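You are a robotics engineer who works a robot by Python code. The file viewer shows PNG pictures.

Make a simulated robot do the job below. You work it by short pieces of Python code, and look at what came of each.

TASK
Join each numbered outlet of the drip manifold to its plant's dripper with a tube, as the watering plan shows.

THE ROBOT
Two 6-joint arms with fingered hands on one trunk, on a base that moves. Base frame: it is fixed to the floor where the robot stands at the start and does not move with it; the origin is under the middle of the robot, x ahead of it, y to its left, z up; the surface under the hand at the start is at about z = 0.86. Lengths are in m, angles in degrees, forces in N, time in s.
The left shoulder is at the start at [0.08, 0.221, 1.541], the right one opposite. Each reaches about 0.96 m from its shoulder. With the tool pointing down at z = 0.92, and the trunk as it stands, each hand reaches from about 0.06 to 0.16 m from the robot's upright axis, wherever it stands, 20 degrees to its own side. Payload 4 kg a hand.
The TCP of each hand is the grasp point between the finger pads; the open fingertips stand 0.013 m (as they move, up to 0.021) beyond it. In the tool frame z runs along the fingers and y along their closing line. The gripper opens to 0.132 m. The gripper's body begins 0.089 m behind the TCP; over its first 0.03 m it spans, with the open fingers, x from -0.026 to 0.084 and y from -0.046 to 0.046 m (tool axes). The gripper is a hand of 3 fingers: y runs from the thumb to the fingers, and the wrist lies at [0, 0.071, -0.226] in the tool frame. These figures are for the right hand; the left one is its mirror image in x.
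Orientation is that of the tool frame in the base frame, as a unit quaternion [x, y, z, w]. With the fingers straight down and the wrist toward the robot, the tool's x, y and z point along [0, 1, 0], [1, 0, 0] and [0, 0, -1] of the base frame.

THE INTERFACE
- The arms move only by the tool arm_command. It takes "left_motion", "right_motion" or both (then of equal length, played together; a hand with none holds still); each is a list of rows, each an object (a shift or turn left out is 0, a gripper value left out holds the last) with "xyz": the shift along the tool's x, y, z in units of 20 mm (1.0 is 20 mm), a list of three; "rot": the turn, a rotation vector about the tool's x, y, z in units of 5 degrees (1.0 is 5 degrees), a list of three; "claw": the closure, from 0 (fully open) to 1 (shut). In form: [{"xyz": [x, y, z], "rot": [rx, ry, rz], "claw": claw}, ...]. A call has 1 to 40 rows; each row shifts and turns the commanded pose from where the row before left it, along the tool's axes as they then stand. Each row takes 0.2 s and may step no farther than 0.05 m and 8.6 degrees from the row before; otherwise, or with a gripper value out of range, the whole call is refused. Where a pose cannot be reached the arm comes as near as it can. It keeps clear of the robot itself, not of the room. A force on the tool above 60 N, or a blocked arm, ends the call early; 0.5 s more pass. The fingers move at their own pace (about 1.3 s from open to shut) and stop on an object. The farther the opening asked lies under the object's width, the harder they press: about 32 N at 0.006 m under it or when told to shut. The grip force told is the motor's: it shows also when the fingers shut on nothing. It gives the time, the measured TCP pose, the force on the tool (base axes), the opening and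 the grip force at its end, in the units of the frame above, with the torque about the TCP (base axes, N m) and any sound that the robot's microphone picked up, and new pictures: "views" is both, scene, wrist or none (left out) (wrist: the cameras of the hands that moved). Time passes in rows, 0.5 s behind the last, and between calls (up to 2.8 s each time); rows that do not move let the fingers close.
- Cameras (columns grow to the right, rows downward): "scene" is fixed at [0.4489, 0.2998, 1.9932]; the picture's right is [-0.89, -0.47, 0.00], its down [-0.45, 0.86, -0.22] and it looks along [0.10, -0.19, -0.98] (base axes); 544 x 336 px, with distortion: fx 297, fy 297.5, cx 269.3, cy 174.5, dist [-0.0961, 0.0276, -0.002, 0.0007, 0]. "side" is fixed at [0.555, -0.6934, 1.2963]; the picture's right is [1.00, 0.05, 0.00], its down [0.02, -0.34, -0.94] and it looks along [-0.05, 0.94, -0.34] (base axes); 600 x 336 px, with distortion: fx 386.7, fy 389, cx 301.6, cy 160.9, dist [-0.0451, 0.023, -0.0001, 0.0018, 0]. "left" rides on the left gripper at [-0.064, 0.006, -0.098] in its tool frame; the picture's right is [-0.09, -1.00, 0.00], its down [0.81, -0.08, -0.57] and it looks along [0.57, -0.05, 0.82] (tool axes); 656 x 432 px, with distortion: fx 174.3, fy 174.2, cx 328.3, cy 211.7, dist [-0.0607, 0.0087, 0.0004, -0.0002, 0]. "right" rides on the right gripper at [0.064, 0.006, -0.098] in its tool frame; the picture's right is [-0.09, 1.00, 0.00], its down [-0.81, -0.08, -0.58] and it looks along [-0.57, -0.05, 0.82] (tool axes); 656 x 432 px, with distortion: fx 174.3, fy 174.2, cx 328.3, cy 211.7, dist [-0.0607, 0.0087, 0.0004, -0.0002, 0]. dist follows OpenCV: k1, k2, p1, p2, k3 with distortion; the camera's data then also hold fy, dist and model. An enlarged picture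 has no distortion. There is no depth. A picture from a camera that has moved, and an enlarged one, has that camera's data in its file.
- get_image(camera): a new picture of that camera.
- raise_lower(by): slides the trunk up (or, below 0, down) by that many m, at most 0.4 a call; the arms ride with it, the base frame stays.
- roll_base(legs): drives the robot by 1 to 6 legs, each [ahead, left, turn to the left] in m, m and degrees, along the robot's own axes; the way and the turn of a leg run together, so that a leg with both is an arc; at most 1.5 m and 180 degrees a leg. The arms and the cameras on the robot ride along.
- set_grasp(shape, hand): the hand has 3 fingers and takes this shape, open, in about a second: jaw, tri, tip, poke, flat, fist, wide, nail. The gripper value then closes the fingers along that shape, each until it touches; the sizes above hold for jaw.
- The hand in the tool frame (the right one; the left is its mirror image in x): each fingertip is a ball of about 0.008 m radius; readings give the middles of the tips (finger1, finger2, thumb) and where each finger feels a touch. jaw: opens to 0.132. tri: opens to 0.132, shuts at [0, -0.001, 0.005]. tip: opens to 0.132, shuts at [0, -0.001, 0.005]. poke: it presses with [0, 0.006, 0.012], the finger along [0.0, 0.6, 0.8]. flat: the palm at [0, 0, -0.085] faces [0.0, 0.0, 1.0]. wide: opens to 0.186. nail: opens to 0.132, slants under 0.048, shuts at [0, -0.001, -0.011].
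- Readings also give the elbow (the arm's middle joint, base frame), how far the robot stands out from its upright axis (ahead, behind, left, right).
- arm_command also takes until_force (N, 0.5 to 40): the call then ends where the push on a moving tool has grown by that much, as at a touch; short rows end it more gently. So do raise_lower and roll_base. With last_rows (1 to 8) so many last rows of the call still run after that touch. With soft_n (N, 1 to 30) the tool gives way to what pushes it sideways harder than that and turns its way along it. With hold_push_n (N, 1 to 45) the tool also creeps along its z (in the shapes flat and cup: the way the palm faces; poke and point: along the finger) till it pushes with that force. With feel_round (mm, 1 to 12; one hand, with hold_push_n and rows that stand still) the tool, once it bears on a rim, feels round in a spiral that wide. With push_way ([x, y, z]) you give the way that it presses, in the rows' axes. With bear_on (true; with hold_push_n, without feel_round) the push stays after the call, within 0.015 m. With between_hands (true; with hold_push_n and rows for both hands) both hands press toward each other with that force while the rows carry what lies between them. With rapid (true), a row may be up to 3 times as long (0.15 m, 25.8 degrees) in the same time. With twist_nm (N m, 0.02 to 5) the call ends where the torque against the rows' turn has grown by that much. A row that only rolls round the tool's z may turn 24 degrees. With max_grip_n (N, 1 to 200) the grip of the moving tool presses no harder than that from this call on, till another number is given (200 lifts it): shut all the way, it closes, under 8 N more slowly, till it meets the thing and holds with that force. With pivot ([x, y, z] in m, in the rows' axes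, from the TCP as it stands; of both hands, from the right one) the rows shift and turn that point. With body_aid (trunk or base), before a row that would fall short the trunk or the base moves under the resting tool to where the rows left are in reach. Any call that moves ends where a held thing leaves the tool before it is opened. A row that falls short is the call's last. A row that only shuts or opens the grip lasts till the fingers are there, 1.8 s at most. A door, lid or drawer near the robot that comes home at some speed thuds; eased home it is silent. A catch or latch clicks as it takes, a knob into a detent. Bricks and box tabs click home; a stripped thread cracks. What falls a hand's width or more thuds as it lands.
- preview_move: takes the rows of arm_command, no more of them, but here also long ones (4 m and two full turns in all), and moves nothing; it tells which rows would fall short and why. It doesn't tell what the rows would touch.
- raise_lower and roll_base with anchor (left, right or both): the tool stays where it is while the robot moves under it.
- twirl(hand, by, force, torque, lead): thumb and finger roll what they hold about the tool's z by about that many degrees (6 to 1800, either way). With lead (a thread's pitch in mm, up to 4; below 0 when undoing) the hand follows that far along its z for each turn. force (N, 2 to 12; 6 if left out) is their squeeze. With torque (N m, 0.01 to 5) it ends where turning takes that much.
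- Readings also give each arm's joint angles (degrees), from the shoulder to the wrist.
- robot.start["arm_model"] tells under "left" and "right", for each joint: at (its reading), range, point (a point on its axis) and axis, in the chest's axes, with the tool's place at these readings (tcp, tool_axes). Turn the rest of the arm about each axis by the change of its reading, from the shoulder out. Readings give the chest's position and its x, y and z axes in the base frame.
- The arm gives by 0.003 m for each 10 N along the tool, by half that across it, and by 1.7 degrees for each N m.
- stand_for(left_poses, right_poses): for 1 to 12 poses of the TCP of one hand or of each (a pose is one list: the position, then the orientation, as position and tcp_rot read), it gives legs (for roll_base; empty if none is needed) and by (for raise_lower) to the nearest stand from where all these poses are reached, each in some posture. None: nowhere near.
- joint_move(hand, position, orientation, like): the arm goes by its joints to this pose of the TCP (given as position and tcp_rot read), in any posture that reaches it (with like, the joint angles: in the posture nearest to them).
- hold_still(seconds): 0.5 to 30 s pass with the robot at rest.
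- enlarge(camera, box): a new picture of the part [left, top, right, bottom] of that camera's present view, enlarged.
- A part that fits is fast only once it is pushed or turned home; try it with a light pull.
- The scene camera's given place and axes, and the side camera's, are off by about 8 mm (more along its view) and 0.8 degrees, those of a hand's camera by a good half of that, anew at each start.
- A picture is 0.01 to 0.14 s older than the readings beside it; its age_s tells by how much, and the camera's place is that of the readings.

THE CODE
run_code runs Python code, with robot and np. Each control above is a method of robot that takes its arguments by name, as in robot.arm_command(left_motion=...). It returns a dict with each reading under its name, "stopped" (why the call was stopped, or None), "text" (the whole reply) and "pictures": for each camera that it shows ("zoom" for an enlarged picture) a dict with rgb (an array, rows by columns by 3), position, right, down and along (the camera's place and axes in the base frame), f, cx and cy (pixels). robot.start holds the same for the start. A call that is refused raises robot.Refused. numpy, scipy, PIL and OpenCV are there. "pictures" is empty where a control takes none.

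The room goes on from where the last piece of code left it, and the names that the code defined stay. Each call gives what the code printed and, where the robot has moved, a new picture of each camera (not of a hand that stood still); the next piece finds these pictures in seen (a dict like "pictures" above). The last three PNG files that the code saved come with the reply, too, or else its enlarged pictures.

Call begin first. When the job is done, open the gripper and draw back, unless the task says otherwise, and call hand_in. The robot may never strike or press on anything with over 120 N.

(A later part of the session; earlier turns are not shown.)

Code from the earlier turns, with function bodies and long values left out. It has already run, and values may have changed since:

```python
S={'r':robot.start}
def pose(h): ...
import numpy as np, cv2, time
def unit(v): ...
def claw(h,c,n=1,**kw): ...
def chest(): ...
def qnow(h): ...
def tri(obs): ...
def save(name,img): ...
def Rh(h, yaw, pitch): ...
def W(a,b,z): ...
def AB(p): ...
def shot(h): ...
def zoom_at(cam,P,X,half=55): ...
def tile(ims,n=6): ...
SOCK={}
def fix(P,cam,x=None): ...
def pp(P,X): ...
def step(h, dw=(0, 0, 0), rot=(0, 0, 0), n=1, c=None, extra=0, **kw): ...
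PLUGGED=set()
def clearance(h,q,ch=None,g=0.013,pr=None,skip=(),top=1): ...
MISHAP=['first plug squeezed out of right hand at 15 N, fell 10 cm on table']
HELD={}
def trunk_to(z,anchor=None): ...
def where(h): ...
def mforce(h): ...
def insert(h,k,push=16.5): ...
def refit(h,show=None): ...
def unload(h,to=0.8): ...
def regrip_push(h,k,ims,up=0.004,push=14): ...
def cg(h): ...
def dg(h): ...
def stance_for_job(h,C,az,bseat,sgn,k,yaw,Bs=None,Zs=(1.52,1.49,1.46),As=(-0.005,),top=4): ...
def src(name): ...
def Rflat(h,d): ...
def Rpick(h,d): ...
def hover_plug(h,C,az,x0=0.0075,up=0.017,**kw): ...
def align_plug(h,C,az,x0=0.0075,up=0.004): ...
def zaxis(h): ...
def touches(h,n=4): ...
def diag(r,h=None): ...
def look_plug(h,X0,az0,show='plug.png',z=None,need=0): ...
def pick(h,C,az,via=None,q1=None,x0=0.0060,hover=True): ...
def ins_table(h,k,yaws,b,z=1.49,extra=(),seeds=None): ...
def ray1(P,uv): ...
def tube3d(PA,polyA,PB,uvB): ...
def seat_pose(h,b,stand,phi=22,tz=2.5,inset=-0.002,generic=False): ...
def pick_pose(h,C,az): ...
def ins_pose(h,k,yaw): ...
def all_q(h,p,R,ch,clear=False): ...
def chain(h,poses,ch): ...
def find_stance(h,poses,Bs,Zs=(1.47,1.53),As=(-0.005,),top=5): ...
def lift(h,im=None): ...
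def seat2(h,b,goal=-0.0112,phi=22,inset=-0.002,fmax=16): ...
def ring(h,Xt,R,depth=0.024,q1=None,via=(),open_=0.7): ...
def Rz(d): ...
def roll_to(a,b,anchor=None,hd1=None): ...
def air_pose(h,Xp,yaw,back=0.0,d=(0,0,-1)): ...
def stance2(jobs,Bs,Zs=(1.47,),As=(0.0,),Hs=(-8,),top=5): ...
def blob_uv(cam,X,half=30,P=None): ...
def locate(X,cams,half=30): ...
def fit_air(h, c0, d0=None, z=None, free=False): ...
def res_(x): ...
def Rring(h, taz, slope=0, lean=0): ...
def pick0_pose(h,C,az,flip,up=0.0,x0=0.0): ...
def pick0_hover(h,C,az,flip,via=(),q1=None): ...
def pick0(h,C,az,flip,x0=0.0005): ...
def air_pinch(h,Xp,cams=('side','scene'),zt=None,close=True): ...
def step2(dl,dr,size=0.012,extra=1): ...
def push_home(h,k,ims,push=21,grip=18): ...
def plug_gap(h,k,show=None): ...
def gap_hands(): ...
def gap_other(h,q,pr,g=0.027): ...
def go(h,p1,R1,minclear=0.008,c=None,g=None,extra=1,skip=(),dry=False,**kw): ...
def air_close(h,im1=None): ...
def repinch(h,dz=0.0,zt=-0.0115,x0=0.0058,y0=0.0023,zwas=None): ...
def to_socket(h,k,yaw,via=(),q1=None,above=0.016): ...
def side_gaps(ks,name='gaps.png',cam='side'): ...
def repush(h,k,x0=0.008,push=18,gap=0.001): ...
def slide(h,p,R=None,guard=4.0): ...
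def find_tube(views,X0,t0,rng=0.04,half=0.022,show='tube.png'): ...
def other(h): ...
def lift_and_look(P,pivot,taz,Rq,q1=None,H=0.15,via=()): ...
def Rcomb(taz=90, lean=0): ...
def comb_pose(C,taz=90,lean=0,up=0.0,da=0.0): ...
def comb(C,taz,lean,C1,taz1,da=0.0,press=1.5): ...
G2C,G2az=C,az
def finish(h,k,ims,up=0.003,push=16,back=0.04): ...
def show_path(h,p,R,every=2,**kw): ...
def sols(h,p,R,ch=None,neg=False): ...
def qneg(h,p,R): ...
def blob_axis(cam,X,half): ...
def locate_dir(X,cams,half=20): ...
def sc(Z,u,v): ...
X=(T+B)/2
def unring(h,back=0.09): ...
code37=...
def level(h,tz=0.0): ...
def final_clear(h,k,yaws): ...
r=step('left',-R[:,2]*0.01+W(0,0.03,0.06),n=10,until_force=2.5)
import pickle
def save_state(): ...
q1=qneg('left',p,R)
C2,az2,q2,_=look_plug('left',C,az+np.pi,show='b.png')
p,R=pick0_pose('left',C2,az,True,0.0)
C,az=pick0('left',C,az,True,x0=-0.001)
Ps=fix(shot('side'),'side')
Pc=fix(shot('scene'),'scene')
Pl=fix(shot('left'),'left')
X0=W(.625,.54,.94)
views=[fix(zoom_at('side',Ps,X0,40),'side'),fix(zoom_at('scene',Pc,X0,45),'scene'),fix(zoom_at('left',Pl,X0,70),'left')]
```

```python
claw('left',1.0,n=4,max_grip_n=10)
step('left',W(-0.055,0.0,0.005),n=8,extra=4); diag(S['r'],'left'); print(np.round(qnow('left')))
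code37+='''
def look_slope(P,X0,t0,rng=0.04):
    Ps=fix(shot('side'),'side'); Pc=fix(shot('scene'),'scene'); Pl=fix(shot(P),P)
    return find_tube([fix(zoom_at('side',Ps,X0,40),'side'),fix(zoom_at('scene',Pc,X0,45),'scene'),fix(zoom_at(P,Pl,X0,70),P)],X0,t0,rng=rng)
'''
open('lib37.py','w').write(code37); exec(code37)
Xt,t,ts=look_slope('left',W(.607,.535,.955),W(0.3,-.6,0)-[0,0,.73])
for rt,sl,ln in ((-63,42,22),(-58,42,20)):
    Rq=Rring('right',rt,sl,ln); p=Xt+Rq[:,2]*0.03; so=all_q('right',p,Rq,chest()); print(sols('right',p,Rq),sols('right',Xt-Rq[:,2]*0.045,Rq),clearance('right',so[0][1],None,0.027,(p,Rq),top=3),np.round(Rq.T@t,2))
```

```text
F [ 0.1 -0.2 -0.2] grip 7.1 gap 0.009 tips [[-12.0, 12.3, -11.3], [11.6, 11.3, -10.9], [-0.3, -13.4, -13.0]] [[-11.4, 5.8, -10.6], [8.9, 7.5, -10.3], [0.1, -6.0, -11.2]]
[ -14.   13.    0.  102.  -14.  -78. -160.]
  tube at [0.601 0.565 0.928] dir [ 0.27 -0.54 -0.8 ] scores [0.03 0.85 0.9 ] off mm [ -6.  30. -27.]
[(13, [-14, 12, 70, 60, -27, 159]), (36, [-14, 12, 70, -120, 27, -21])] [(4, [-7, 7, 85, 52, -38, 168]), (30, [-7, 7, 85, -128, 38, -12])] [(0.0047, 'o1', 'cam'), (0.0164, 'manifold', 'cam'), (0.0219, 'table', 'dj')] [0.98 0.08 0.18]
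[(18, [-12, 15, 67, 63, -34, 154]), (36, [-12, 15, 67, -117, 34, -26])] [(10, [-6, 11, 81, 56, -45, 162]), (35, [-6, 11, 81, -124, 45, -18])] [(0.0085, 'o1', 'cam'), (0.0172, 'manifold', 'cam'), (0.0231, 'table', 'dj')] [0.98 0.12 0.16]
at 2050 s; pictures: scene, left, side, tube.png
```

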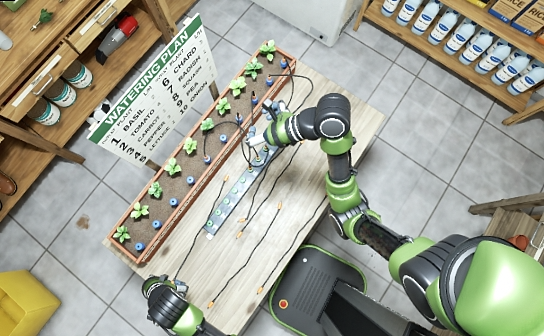

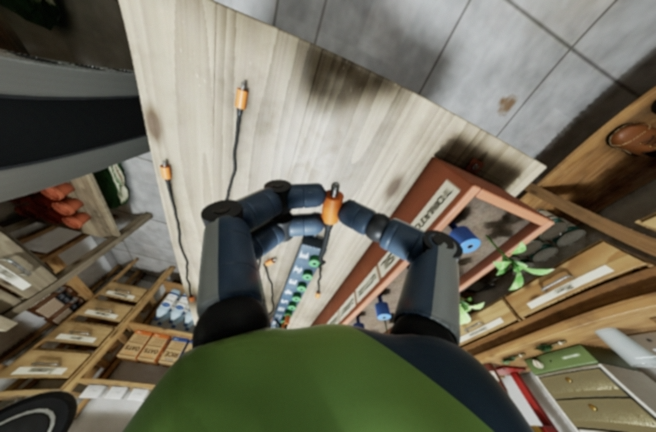

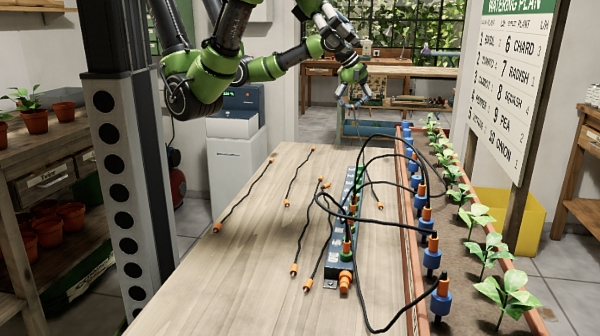

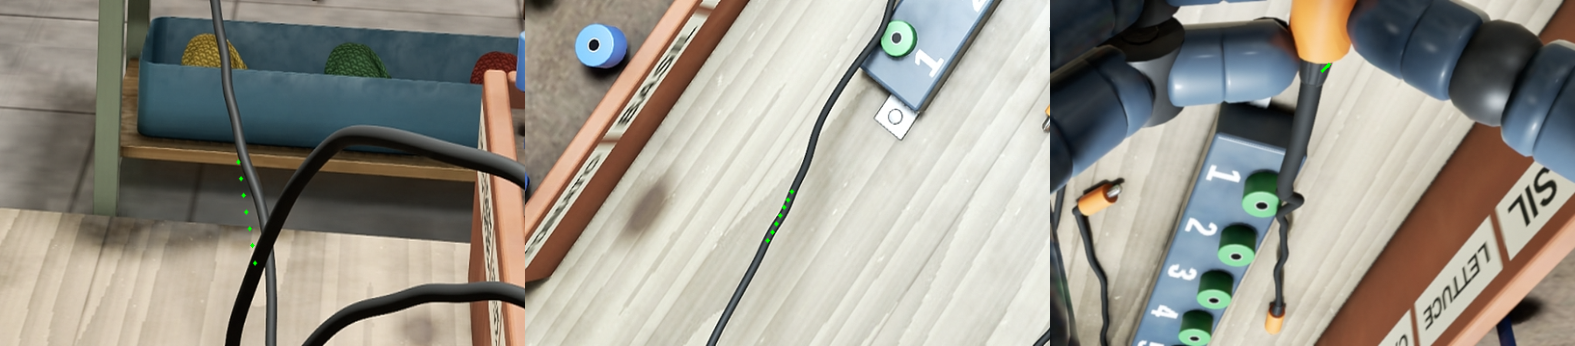

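```python
Xt=W(.604,.535,.953); Rq=Rring('right',-58,42,20); claw('right',0.7,n=2,max_grip_n=5)
p=Xt-Rq[:,2]*0.05; q1=qneg('right',p,Rq)
go('right',p,Rq,q1=q1,via=[W(.57,.33,1.2),W(.56,.45,1.08)])
Pr=fix(shot('right'),'right'); Ps=fix(shot('side'),'side'); Pl=fix(shot('left'),'left')
pc,Rc=where('right')
ZR=fix(zoom_at('right',Pr,Xt,110),'right'); ZL=fix(zoom_at('left',Pl,Xt,70),'left'); ZS=fix(zoom_at('side',Ps,Xt,40),'side')
ims=[]
for Z in (ZR,ZL,ZS):
    im=Z['rgb'].copy()
    for s,col in ((-0.02,(255,0,0)),(0,(0,255,0)),(0.02,(0,0,255))):
        u=pp(Z,Xt+Rq[:,2]*s)[0]; cv2.circle(im,(int(u[0]),int(u[1])),4,col,-1)
    ims.append(cv2.resize(im,(600,400)))
save('a.png',tile(ims,3))
```

```text
rows 20 start (0.2008, 'table', 'elbow') min (0.0662, 'planter', 'dj') at 20 end (0.0662, 'planter', 'dj') margin 7 q [ -1   9  88  55 -52 165]
at 2056 s; pictures: scene, right, side, a.png
```

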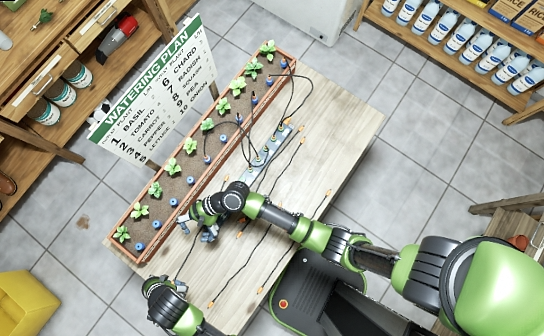

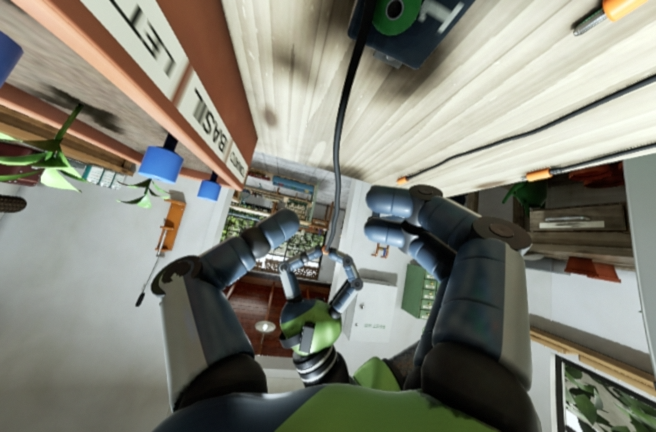

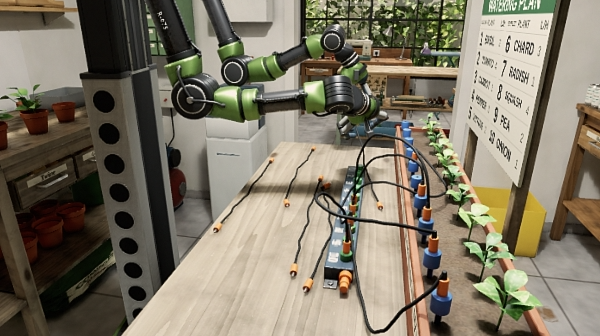

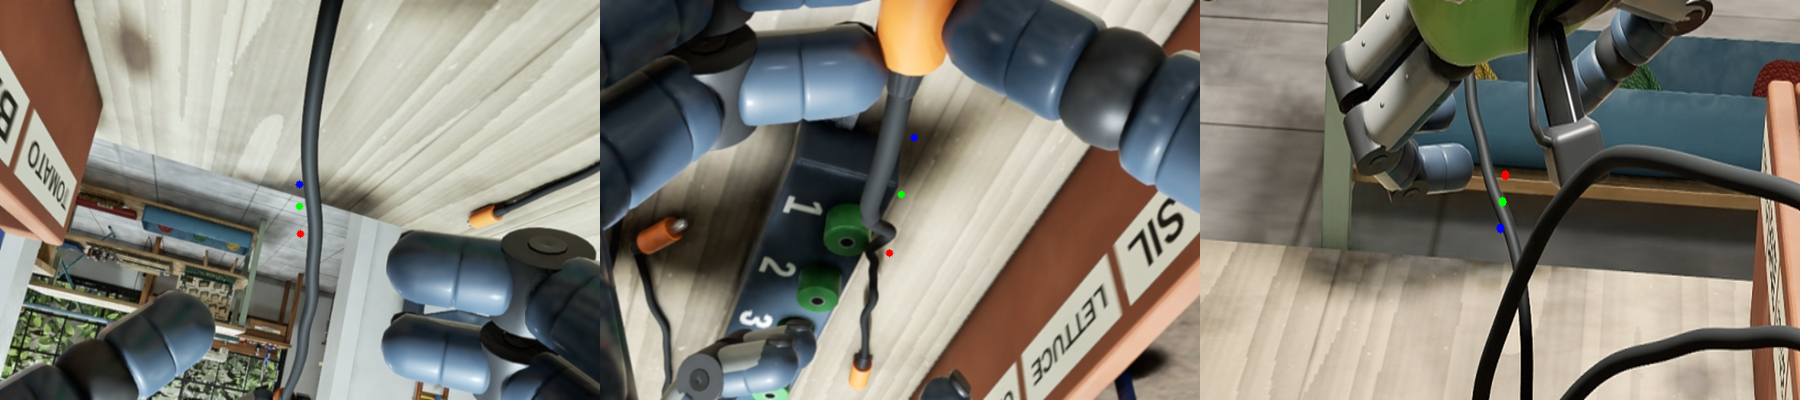

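```python
go('right',Xt+Rq[:,2]*0.030+Rq[:,1]*0.003,Rq,minclear=0.003,step=0.012)
claw('right',1.0,n=5,max_grip_n=5); diag(S['r'],'right')
go('right',W(.60,.51,1.02),Rring('right',-57,20,26),step=.012)
diag(S['r'],'left')
```

```text
rows 7 start (0.0659, 'planter', 'dj') min (0.0269, 'o1', 'cam') at 7 end (0.0269, 'o1', 'cam') margin 8 q [ -8  11  76  59 -40 159]
   F [0.  0.1 0. ] grip 5.0 gap 0.0004 tips [[11.6, 4.6, -11.8], [-11.6, 4.8, -11.2], [-0.1, -4.7, -13.6]] [None, [-12.6, 5.1, -15.5], [0.4, -1.4, -17.2]]
rows 9 start (0.0267, 'o1', 'cam') min (0.0417, 'o1', 'cam') at 1 end (0.1049, 'o1', 'dj') margin 2 q [-10   4 103  31 -46 170]
   F [ 0.2  0.1 -0.1] grip 7.2 gap 0.0077 tips [[-12.0, 12.3, -11.3], [11.6, 11.3, -10.9], [-0.8, -12.0, -12.0]] [[-11.0, 6.6, -9.8], [9.8, 6.7, -9.0], [-0.9, -5.2, -10.3]]
at 2063 s; pictures: scene, right, side
```

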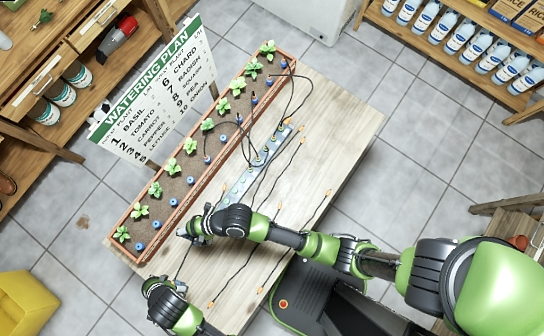

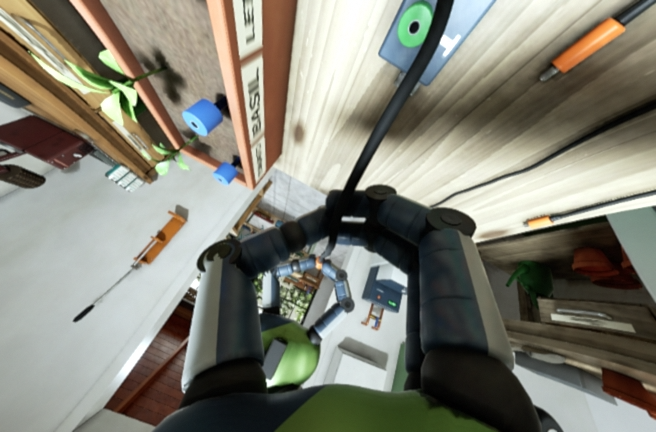

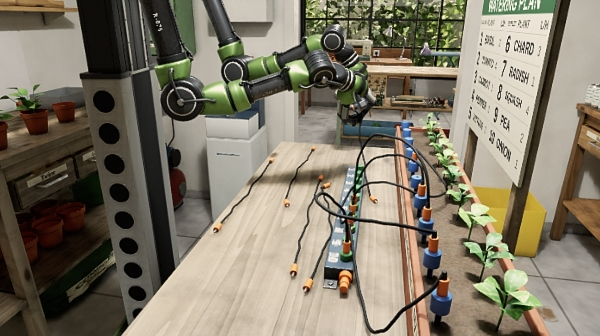

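```python
claw('left',0.7,n=4)
step('left',[0,0,0.03],n=3); step('left',W(-0.01,0.08,0.04),n=4)
go('right',W(.61,.43,1.15),Rring('right',-54,5,34),step=.012)
go('right',W(.595,.38,1.26),Rring('right',-52,0,38),step=.012)
p,R=W(.56,.78,1.12),Rh('left',5,50)
go('left',p,R,q1=qneg('left',p,R),astep=7.5,N=90)
```

```text
rows 15 start (0.1041, 'o1', 'dj') min (0.1106, 'o1', 'dj') at 1 end (0.1924, 'plants', 'tip') margin 3 q [ -2   5 124  31 -60 161]
rows 12 start (0.1933, 'plants', 'tip') min (0.1914, 'table', 'elbow') at 10 end (0.1917, 'table', 'elbow') margin 11 q [  5  12 136  36 -75 161]
rows 45 start (0.1758, 'planter', 'dj') min (0.1789, 'planter', 'dj') at 1 end (0.2153, 'table', 'fore') margin 5 q [ 13   6 121  45 -92  83]
at 2089 s; pictures: scene, right, left, side
```

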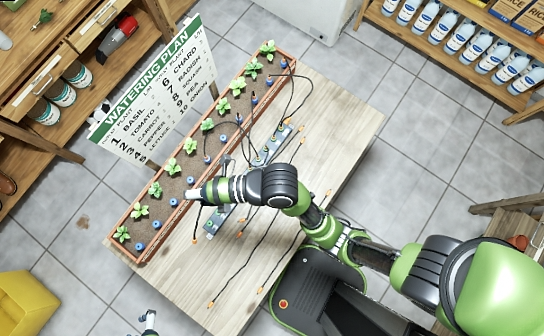

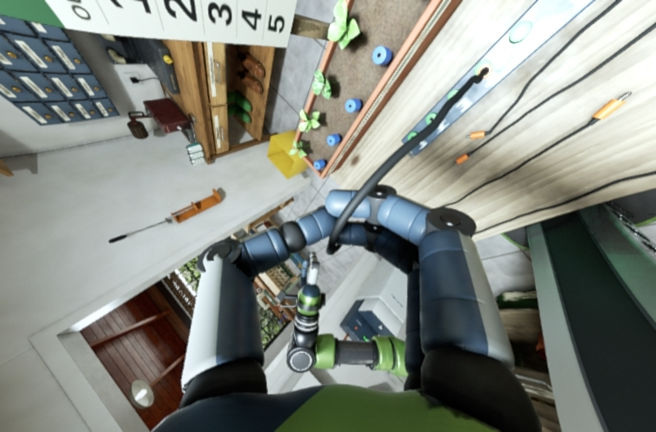

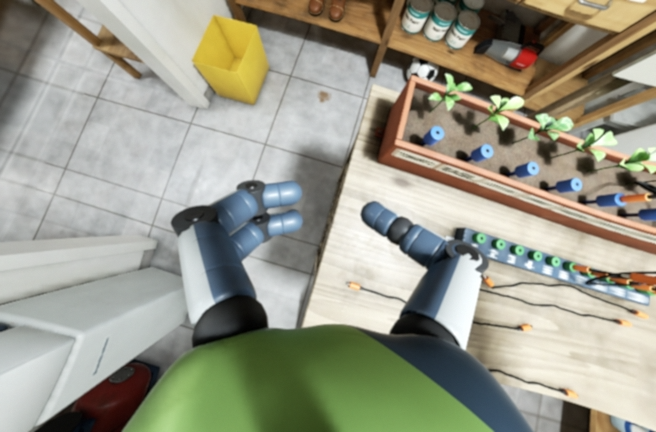

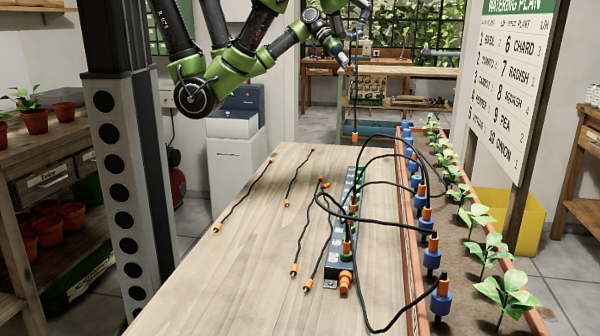

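```python
Ps=fix(shot('side'),'side'); Pr=fix(shot('right'),'right')
XL=np.array(tri([(Ps,(355,138)),(Pr,(482,74))])); rel=XL-pose('right')[0]; print('long',np.round(AB(XL),3),'rel',np.round(AB(rel),3))
Xp=W(.605,.26,1.04)
for rt in (-52,-44):
    Rr=Rring('right',rt,0,38); print(rt)
    o=stance2([('left',[air_pose('left',Xp,-14,back=.06),ins_pose('left','o5',-12)]),('right',[(Xp-rel,Rr),(SOCK['o5']+[0,0,.02]-rel,Rr)])],Bs=[.25,.3,.33,.36,.4],Zs=[1.46,1.48,1.5],Hs=(0,),top=3)
```

```text
long [0.599 0.295 1.029] rel [ 0.002 -0.087 -0.231]
-52
  v 7 s 8 | a 0.000 b 0.36 z 1.48 hd 0 [[[-46, 0, 87, -65, 9, 155], [-44, 21, 38, -17, 27, 102]], [[-5, 16, 132, -154, 74, -13], [-2, 3, 124, -146, 57, -27]]]
  v 5 s 6 | a 0.000 b 0.33 z 1.50 hd 0 [[[-42, -2, 85, -60, 14, 149], [-41, 21, 34, -21, 32, 104]], [[-9, 15, 130, -158, 69, -13], [-6, 3, 121, -150, 52, -25]]]
  v 5 s 5 | a 0.000 b 0.33 z 1.48 hd 0 [[[-42, -3, 89, 106, -12, -16], [-41, 17, 45, -25, 26, 109]], [[-9, 17, 131, -159, 72, -11], [-6, 4, 123, -151, 55, -23]]]
-44
  v 13 s 14 | a 0.000 b 0.30 z 1.50 hd 0 [[[-38, -5, 88, -67, 17, 157], [-37, 16, 41, -29, 31, 111]], [[-10, 17, 126, -150, 70, -18], [-7, 6, 118, -142, 54, -32]]]
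  v 12 s 13 | a 0.000 b 0.30 z 1.48 hd 0 [[[-38, -5, 92, 102, -16, -12], [-37, 13, 50, 146, -26, -63]], [[-10, 19, 127, -151, 73, -16], [-7, 7, 120, -143, 57, -29]]]
  v 12 s 12 | a 0.000 b 0.30 z 1.46 hd 0 [[[-38, -6, 96, 90, -16, 0], [-37, 11, 57, 139, -23, -56]], [[-10, 22, 128, -151, 76, -14], [-7, 9, 122, -144, 60, -27]]]
at 2089 s; pictures: none, as the robot has not moved
```

```python
go('right',W(.595,.355,1.265),Rring('right',-44,0,38),step=.01)
roll_to(0,.30,anchor='right',hd1=0); step('right',extra=4)
X=locate(pose('right')[0]+rel+W(.008,0,0),['side','scene'],half=16)
p,R=air_pose('left',X,-16,back=.055); print(sols('left',p,R),np.round(qnow('left')))
show_path('left',p,R,q1=qneg('left',p,R),via=[W(.55,.48,1.01),W(.55,.32,1.02)],every=3)
```

```text
rows 3 start (0.1905, 'table', 'elbow') min (0.1911, 'table', 'elbow') at 1 end (0.193, 'table', 'elbow') margin 12 q [ 13  14 133  51 -81 155]
base [0.    0.302] 0.1 None
Traceback (most recent call last):
  File "code291", line 3, in <module>
    X=locate(pose('right')[0]+rel+W(.008,0,0),['side','scene'],half=16)
Short: plug not located
at 2095 s; pictures: scene, right, left, side, loc.png
```

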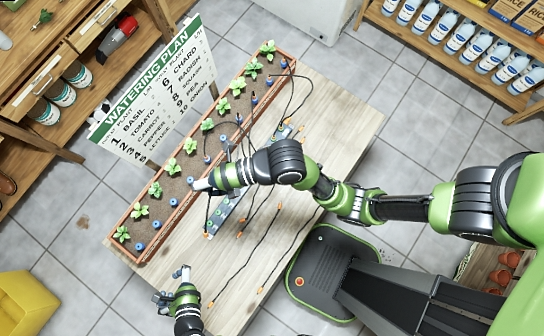

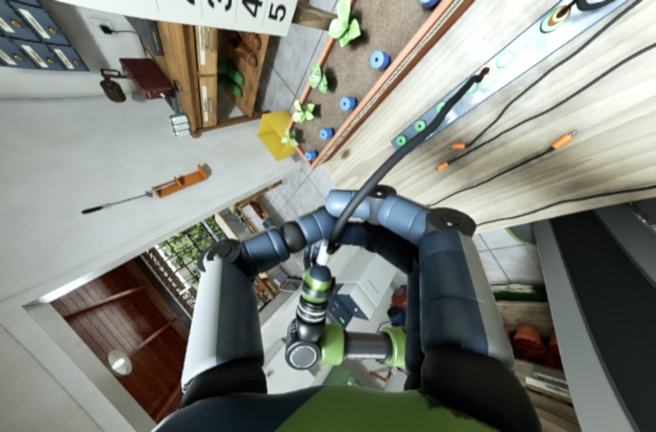

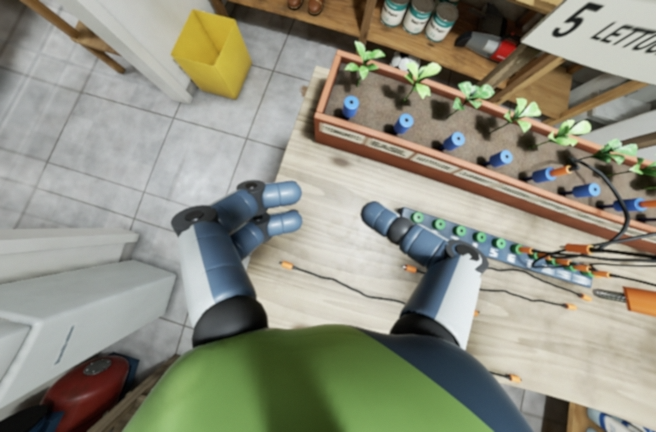

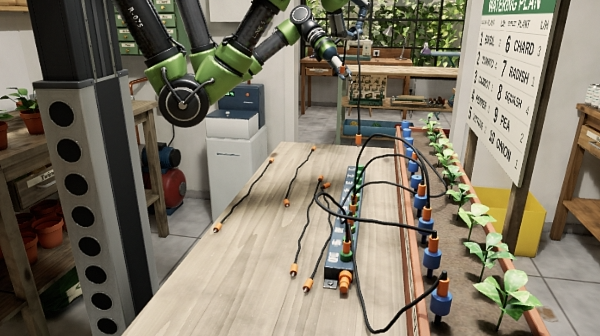

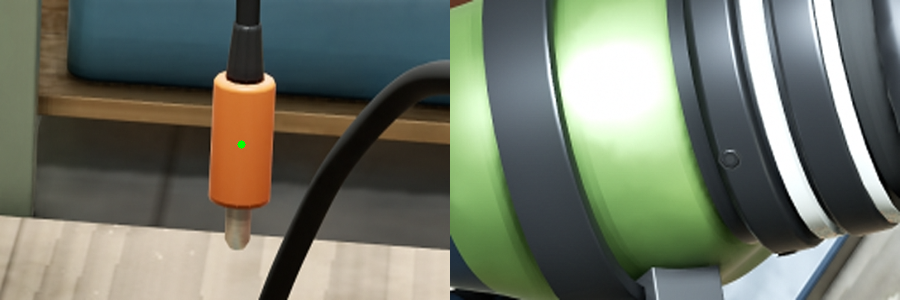

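```python
X=locate(pose('right')[0]+rel+W(.012,0,0),['side','right'],half=16)
p,R=air_pose('left',X,-16,back=.055); print(sols('left',p,R),np.round(qnow('left')))
show_path('left',p,R,q1=qneg('left',p,R),via=[W(.54,.52,1.02),W(.55,.33,1.02)],every=2)
```

```text
located [0.608  0.2661 1.0344] miss mm [0.4 0.4]
[(16, [-36, -5, 89, 104, -21, -15]), (7, [-36, -5, 89, -76, 21, 165])] [ 13.   6.   0. 121.  45. -92.  83.]
[0.556 0.631 1.12 ] cam [0.542 0.634 1.241] [ 13   6 121  45 -92  83] (0.2146, 'd1', 'tip') (0.223, 'tip', 'mj')
[0.552 0.606 1.097] cam [0.525 0.613 1.216] [ 14   1 119  52 -87  70] (0.2066, 'd1', 'tip') (0.22, 'tip', 'mj')
[0.548 0.576 1.07 ] cam [0.506 0.59  1.185] [ 14  -4 115  60 -82  55] (0.1929, 'planter', 'dj') (0.22, 'dj', 'mj')
[0.544 0.546 1.043] cam [0.489 0.568 1.151] [ 13  -8 110  68 -78  40] (0.1629, 'table', 'dj') (0.226, 'dj', 'mj')
[0.54  0.514 1.02 ] cam [0.475 0.544 1.12 ] [ 10 -10 104  76 -74  27] (0.1368, 'table', 'dj') (0.226, 'dj', 'cam')
[0.542 0.474 1.02 ] cam [0.468 0.509 1.111] [  4 -11 101  82 -68  17] (0.1191, 'manifold', 'tip') (0.207, 'dj', 'cam')
[0.545 0.434 1.02 ] cam [0.463 0.471 1.104] [ -3 -12  98  88 -60   9] (0.1088, 'manifold', 'dj') (0.189, 'dj', 'cam')
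[0.547 0.393 1.02 ] cam [0.459 0.43  1.098] [-11 -11  95  94 -52   2] (0.1018, 'o1', 'dj') (0.173, 'dj', 'cam')
[0.549 0.353 1.02 ] cam [0.457 0.387 1.094] [-20 -11  93  99 -42  -5] (0.0994, 'table', 'wrist') (0.162, 'dj', 'cam')
[0.554 0.314 1.026] cam [0.459 0.343 1.097] [-28  -9  92 102 -32 -10] (0.1007, 'table', 'wrist') (0.146, 'fore', 'palm')
[0.563 0.276 1.038] cam [0.464 0.298 1.107] [-35  -5  90 104 -22 -15] (0.1093, 'table', 'wrist') (0.12, 'fore', 'palm')
at 2095 s; pictures: loc.png
```

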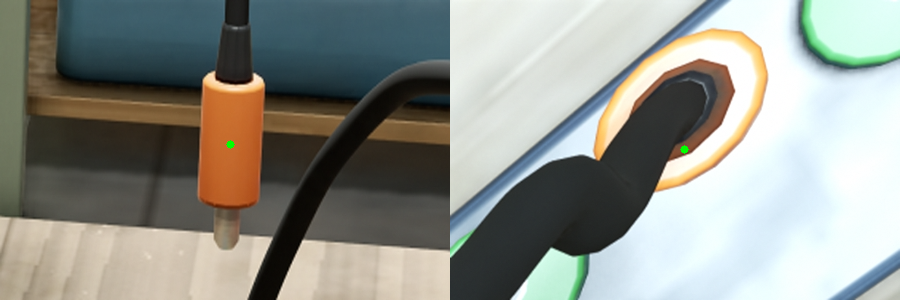

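```python
go('left',p,R,q1=qneg('left',p,R),via=[W(.54,.52,1.02),W(.55,.33,1.02)])
step('left',extra=3)
X=locate(X,['side','left'],half=18)
go('left',*air_pose('left',X,-16,back=.045))
c,d=air_pinch('left',X,cams=('side',))
```

```text
rows 21 start (0.2146, 'd1', 'tip') min (0.0975, 'table', 'wrist') at 17 end (0.1108, 'table', 'wrist') margin 25 q [-36  -5  90 105 -21 -16]
  located [0.6082 0.2653 1.0338] miss mm [0.7 0.7]
rows 1 start (0.1117, 'po6', 'dj') min (0.1051, 'po6', 'dj') at 1 end (0.1051, 'po6', 'dj') margin 59 q [-35  -3  88 105 -22 -16]
  located [0.6076 0.2655 1.0325] miss mm [1.8 1.8]
  air: c [ 1.8  3.2 33.3] tilt y,z [-0.1  2.2] [29, 39, 21] rms 0.50
  air: c [ 2.7  3.2 34.8] tilt y,z [-0.1  0.7] [29, 40, 21] rms 0.40
  air: c [  4.7   2.8 -11.5] tilt y,z [-0.2  1.9] [29, 34, 21] rms 0.57
  air: c [  5.9   2.8 -10.2] tilt y,z [-0.1  0.6] [29, 35, 21] rms 0.42
  size says dz [1.5 1.3]
  air: c [  6.    2.6 -11.5] tilt y,z [-0.1  0.4] [28, 30, 21] rms 0.58
  light [[-11.2, 5.0, -11.2], [11.1, 5.7, -10.5], [1.2, -6.0, -11.5]]
  touches [[-10.9, 5.2, -12.0], [11.0, 6.1, -12.1], [1.3, -6.0, -11.9]] axis z -12.7 gap 0.0062
  air: c [  5.3   0.2 -12.7] tilt y,z [-5.2  3.1] [28, 13, 21] rms 0.60
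  air: c [  5.6   0.2 -12.4] tilt y,z [-5.3  2.9] [28, 13, 21] rms 0.56
at 2111 s; pictures: scene, left, side, loc.png, air.png
```

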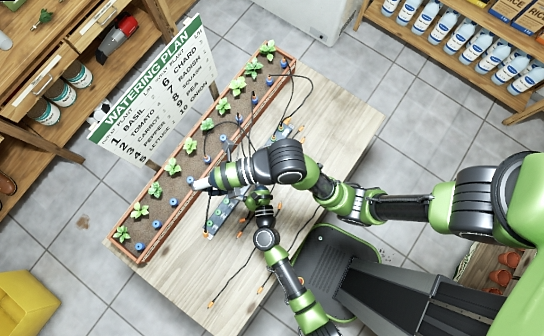

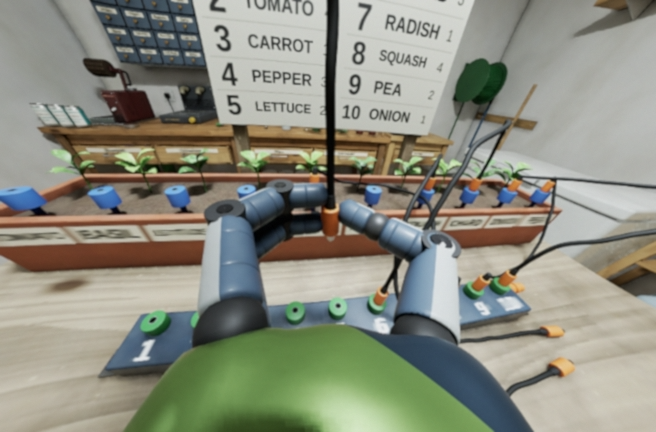

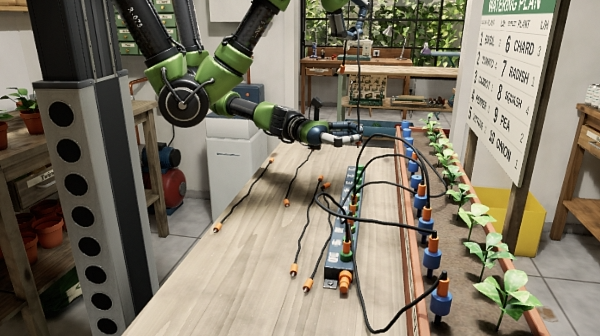

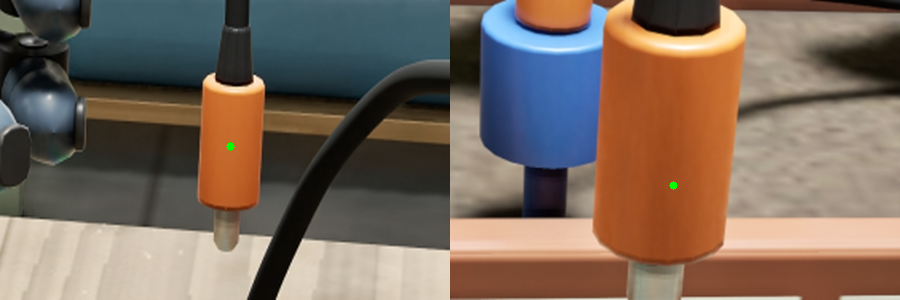

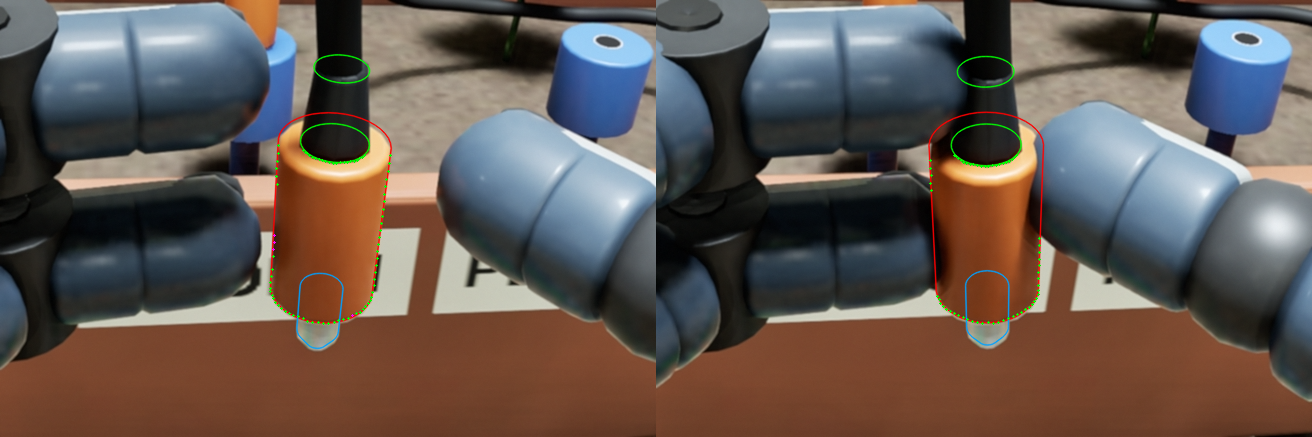

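```python
code37+='''
def refit(h,n=8,w=0.6):
    t=touches(h,n); z=(-7.7+2*(t[:,2].mean()+9.5))/1000; c,d=HELD[h]; z=w*z+(1-w)*-0.0118
    c,d,im=fit_air(h,np.r_[c[:2],z+d[2]/abs(d[0])*abs(c[0])],d); HELD[h]=(c,d); print('  refit z %.1f'%(z*1000),t[:,2].tolist(),'gap',S['r'][h+'_finger_gap'])
'''
open('lib37.py','w').write(code37); exec(code37)
step2(W(0,-0.008,-0.06),W(0.005,-0.015,-0.095))
refit('left'); final_clear('left','o5',(-12,-16))
to_socket('left','o5',-13)
ims=insert('left','o5')
```

```text
air: c [  5.8   0.2 -12.1] tilt y,z [-5.3  2.5] [27, 3, 21] rms 0.56
  refit z -12.4 [-12.1, -12.0, -12.1] gap 0.0062
-12 [(17, [-38, 14, 47, -33, 27, 116]), (17, [-38, 14, 47, 147, -27, -64])] [(-0.0034, 'o5', 'tip'), (-0.0023, 'o4', 'dj'), (0.0032, 'po6', 'dj'), (0.0059, 'o6', 'dj')]
-16 [(19, [-36, 14, 47, 136, -30, -55]), (19, [-36, 14, 47, -44, 30, 125])] [(-0.0034, 'o5', 'tip'), (-0.0021, 'o4', 'dj'), (0.0054, 'po6', 'dj'), (0.0072, 'o6', 'dj')]
rows 4 start (0.038, 'po6', 'dj') min (0.0058, 'po6', 'dj') at 4 end (0.0058, 'po6', 'dj') margin 29 q [-38  10  58 135 -22 -52]
  air: c [  5.6   0.2 -12.1] tilt y,z [-5.6  3.1] [26, 11, 21] rms 0.44
  hole-tip (a,b,z) mm [ -0.63   0.6  -16.52] hole-known [0.26 1.74] rad 4.00 rms 0.02 ok lean [ 0.4 -0.1]
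  hole-tip (a,b,z) mm [-1.6   0.42 -6.86] hole-known [-1.33  1.11] rad 3.97 rms 0.02 ok lean [-0.  -0.5]
  hole-tip (a,b,z) mm [14.  -1.1 -6. ] hole-known [13.49 -0.31] rad 6.16 rms 0.04 BAD lean [-0.  -0.5]
  first touch: depth 2.0 mm [0.2, -0.1, 1.9] [-0.04, 0.02, 0.03] []
at 2127 s; pictures: scene, right, left, side, ins.png
```

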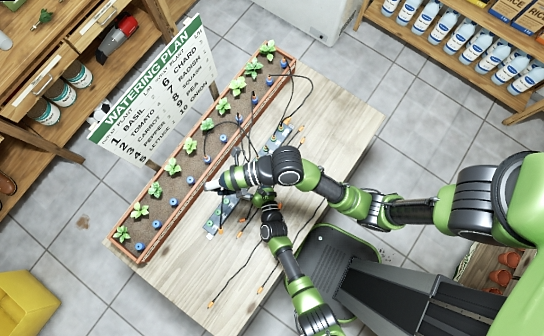

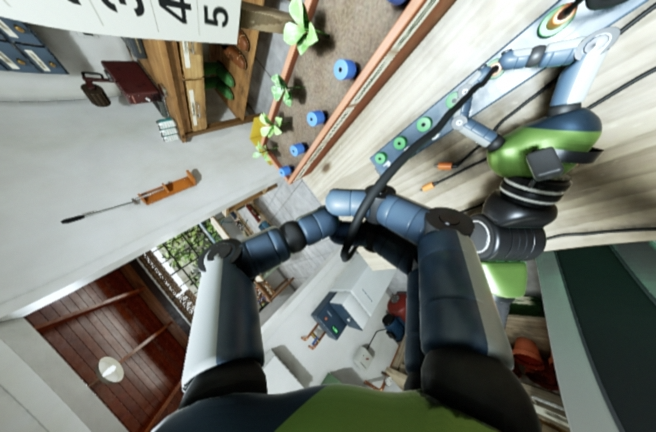

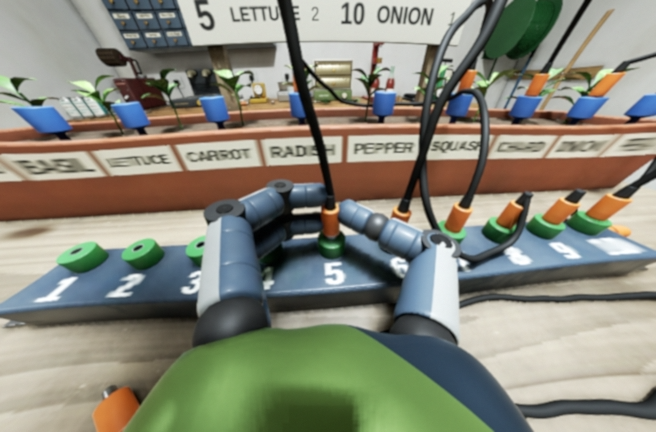

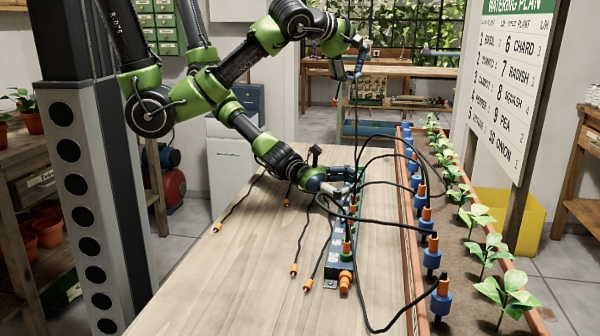

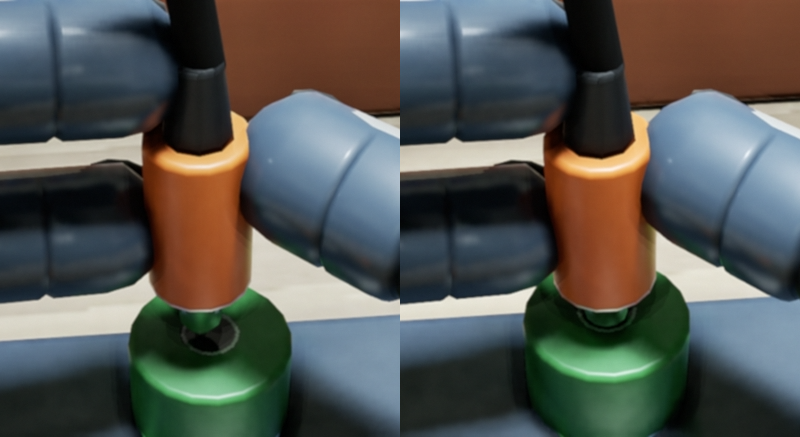

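```python
ok=push_home('left','o5',ims); print(ok)
if ok: finish('left','o5',ims)
```

```text
pushed: depth 11.1 mm [-2.3, 0.9, 5.8] [0.04, 0.07, 0.03] ['heard: snap'] stopped in row 21 (left hand): the force on the tool changed by as muc
True
  pull [-0.09  0.35 -2.75] []
  plug in tool [  7.8   0.5 -14.8]
  regrip [[-10.9, 4.9, -14.1], [11.0, 6.9, -11.9], [0.8, -4.6, -14.0]]
  second push [] stopped in row 14 (left hand): the force on the tool changed
  left at [0.47 0.94 2.01]
  back None [0.9, 0.0, -0.3] []
at 2155 s; pictures: scene, left, side, ins.png
```

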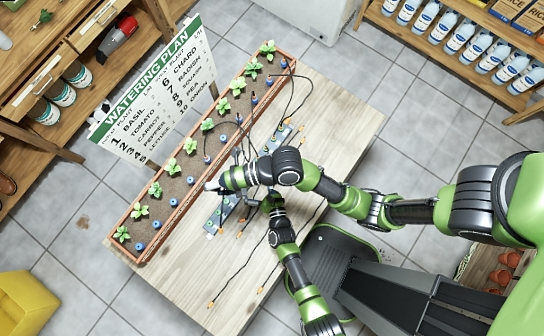

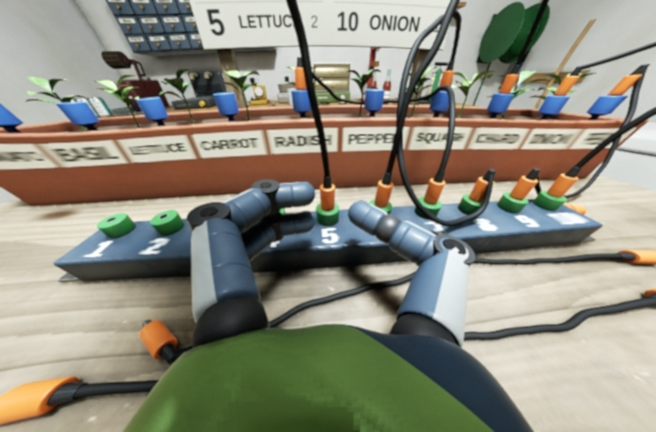

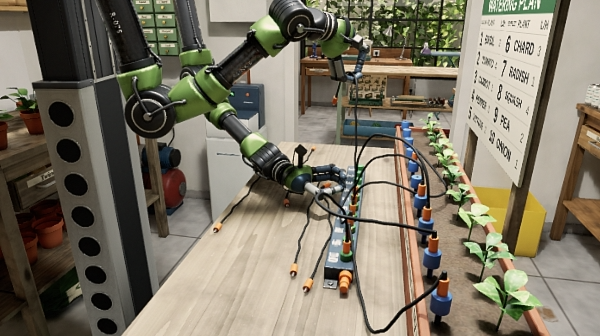

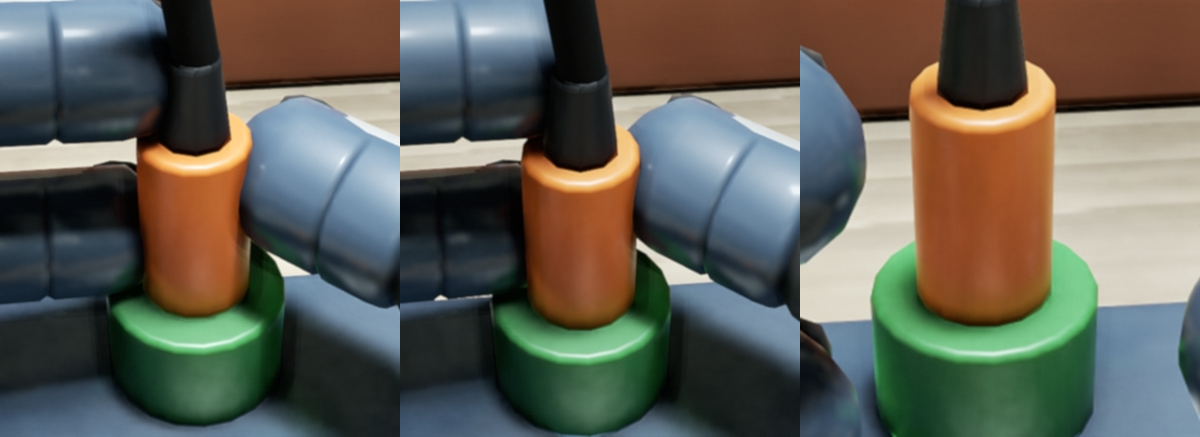

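```python
code37=code37.replace("dz=np.clip(c0[2]+0.0109,-0.003,0.003)","dz=np.clip(c0[2]+0.0112,-0.005,0.005)").replace("step(h,Rc[:,2]*dz*0.7,extra=1)","step(h,Rc[:,2]*dz,extra=1)")
open('lib37.py','w').write(code37); exec(code37); save_state()
R=pose('left')[1]; r=step('left',-R[:,2]*0.015+W(0,0.0,0.05),n=8,until_force=2.5); print(r['stopped'])
claw('right',1.0,n=2,max_grip_n=1.5)
ok=slide('right',W(.66,.35,1.155),Rring('right',-52,0,36),guard=2)
roll_to(0,.45,anchor='right',hd1=0); trunk_to(1.47,anchor='right'); step('right',extra=4)
print(np.round(AB(pose('left')[0]),3),np.round(qnow('left')),AB(mforce('right')))
```

```text
None
  slide None [-0.2 -0.  -0.4] [0.66  0.35  1.155] []
base [-0.003  0.448] 0.1 None
[0.571 0.39  0.959] [-41.   0.   0.  75. 127. -15. -42.] [-0.0539 -0.0479 -0.33  ]
at 2171 s; pictures: scene, right, left, side
```

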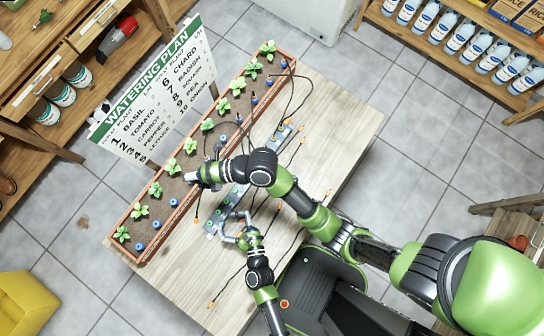

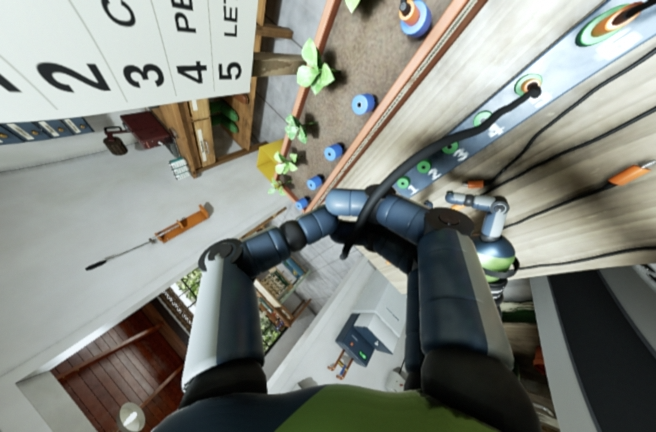

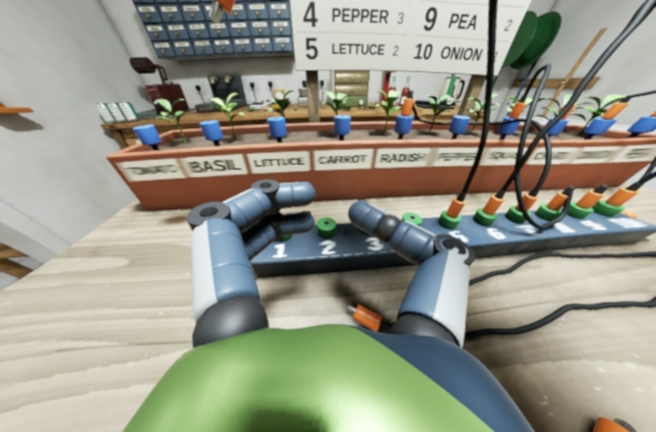

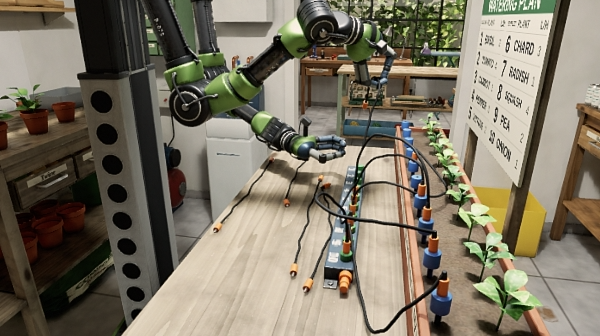

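```python
Ps=fix(shot('side'),'side'); Pc=fix(shot('scene'),'scene')
X=np.array(tri([(Ps,(365,103)),(Pc,(196,220))])); X=locate(X,['side','scene'],half=12)
dd=unit(W(-.2,.4,-1)); claw('left',0.7,n=2)
p,R=air_pose('left',X,-20,back=.065,d=dd); print(sols('left',p,R))
go('left',p,R,q1=qneg('left',p,R),via=[W(.555,.43,1.02)]); step('left',extra=3)
code37+='''
def two_views(h,X,half=24):
    global ZA,ZB
    Ps=fix(shot('side'),'side'); Pl=fix(shot(h),h); ZA=fix(zoom_at('side',Ps,X,12),'side'); ZB=fix(zoom_at(h,Pl,X,half),h)
    save('loc.png',tile([cv2.resize(ZA['rgb'],(600,336)),cv2.resize(ZB['rgb'],(510,336))],2) if 0 else np.hstack([cv2.resize(ZA['rgb'],(600,336)),cv2.resize(ZB['rgb'],(510,336))]))
def ends(tA,bA,tB,bB):
    sa=lambda u:(u[0]*ZA['rgb'].shape[1]/600,u[1]*ZA['rgb'].shape[0]/336); sb=lambda u:((u[0]-600)*ZB['rgb'].shape[1]/510,u[1]*ZB['rgb'].shape[0]/336)
    T=np.array(tri([(ZA,sa(tA)),(ZB,sb(tB))])); B=np.array(tri([(ZA,sa(bA)),(ZB,sb(bB))])); X=(T+B)/2; dd=unit(B-T)
    print('  plug',np.round(AB(X),4),np.round(AB(dd),2),'len %.1f tilt %.0f'%(np.linalg.norm(B-T)*1000,np.degrees(np.arccos(-dd[2])))); return X,dd
'''
open('lib37.py','w').write(code37); exec(code37)
two_views('left',X)
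```

```text
located [0.6139 0.4476 1.0777] miss mm [0.2 0.2]
[(16, [-29, -4, 114, 35, -52, 49]), (16, [-29, -4, 114, -145, 52, -131])]
rows 12 start (0.0489, 'o1', 'dj') min (0.0518, 'table', 'wrist') at 1 end (0.183, 'o2', 'dj') margin 32 q [-30  -5 115  35 -52  49]
at 2180 s; pictures: scene, left, side, loc.png
```

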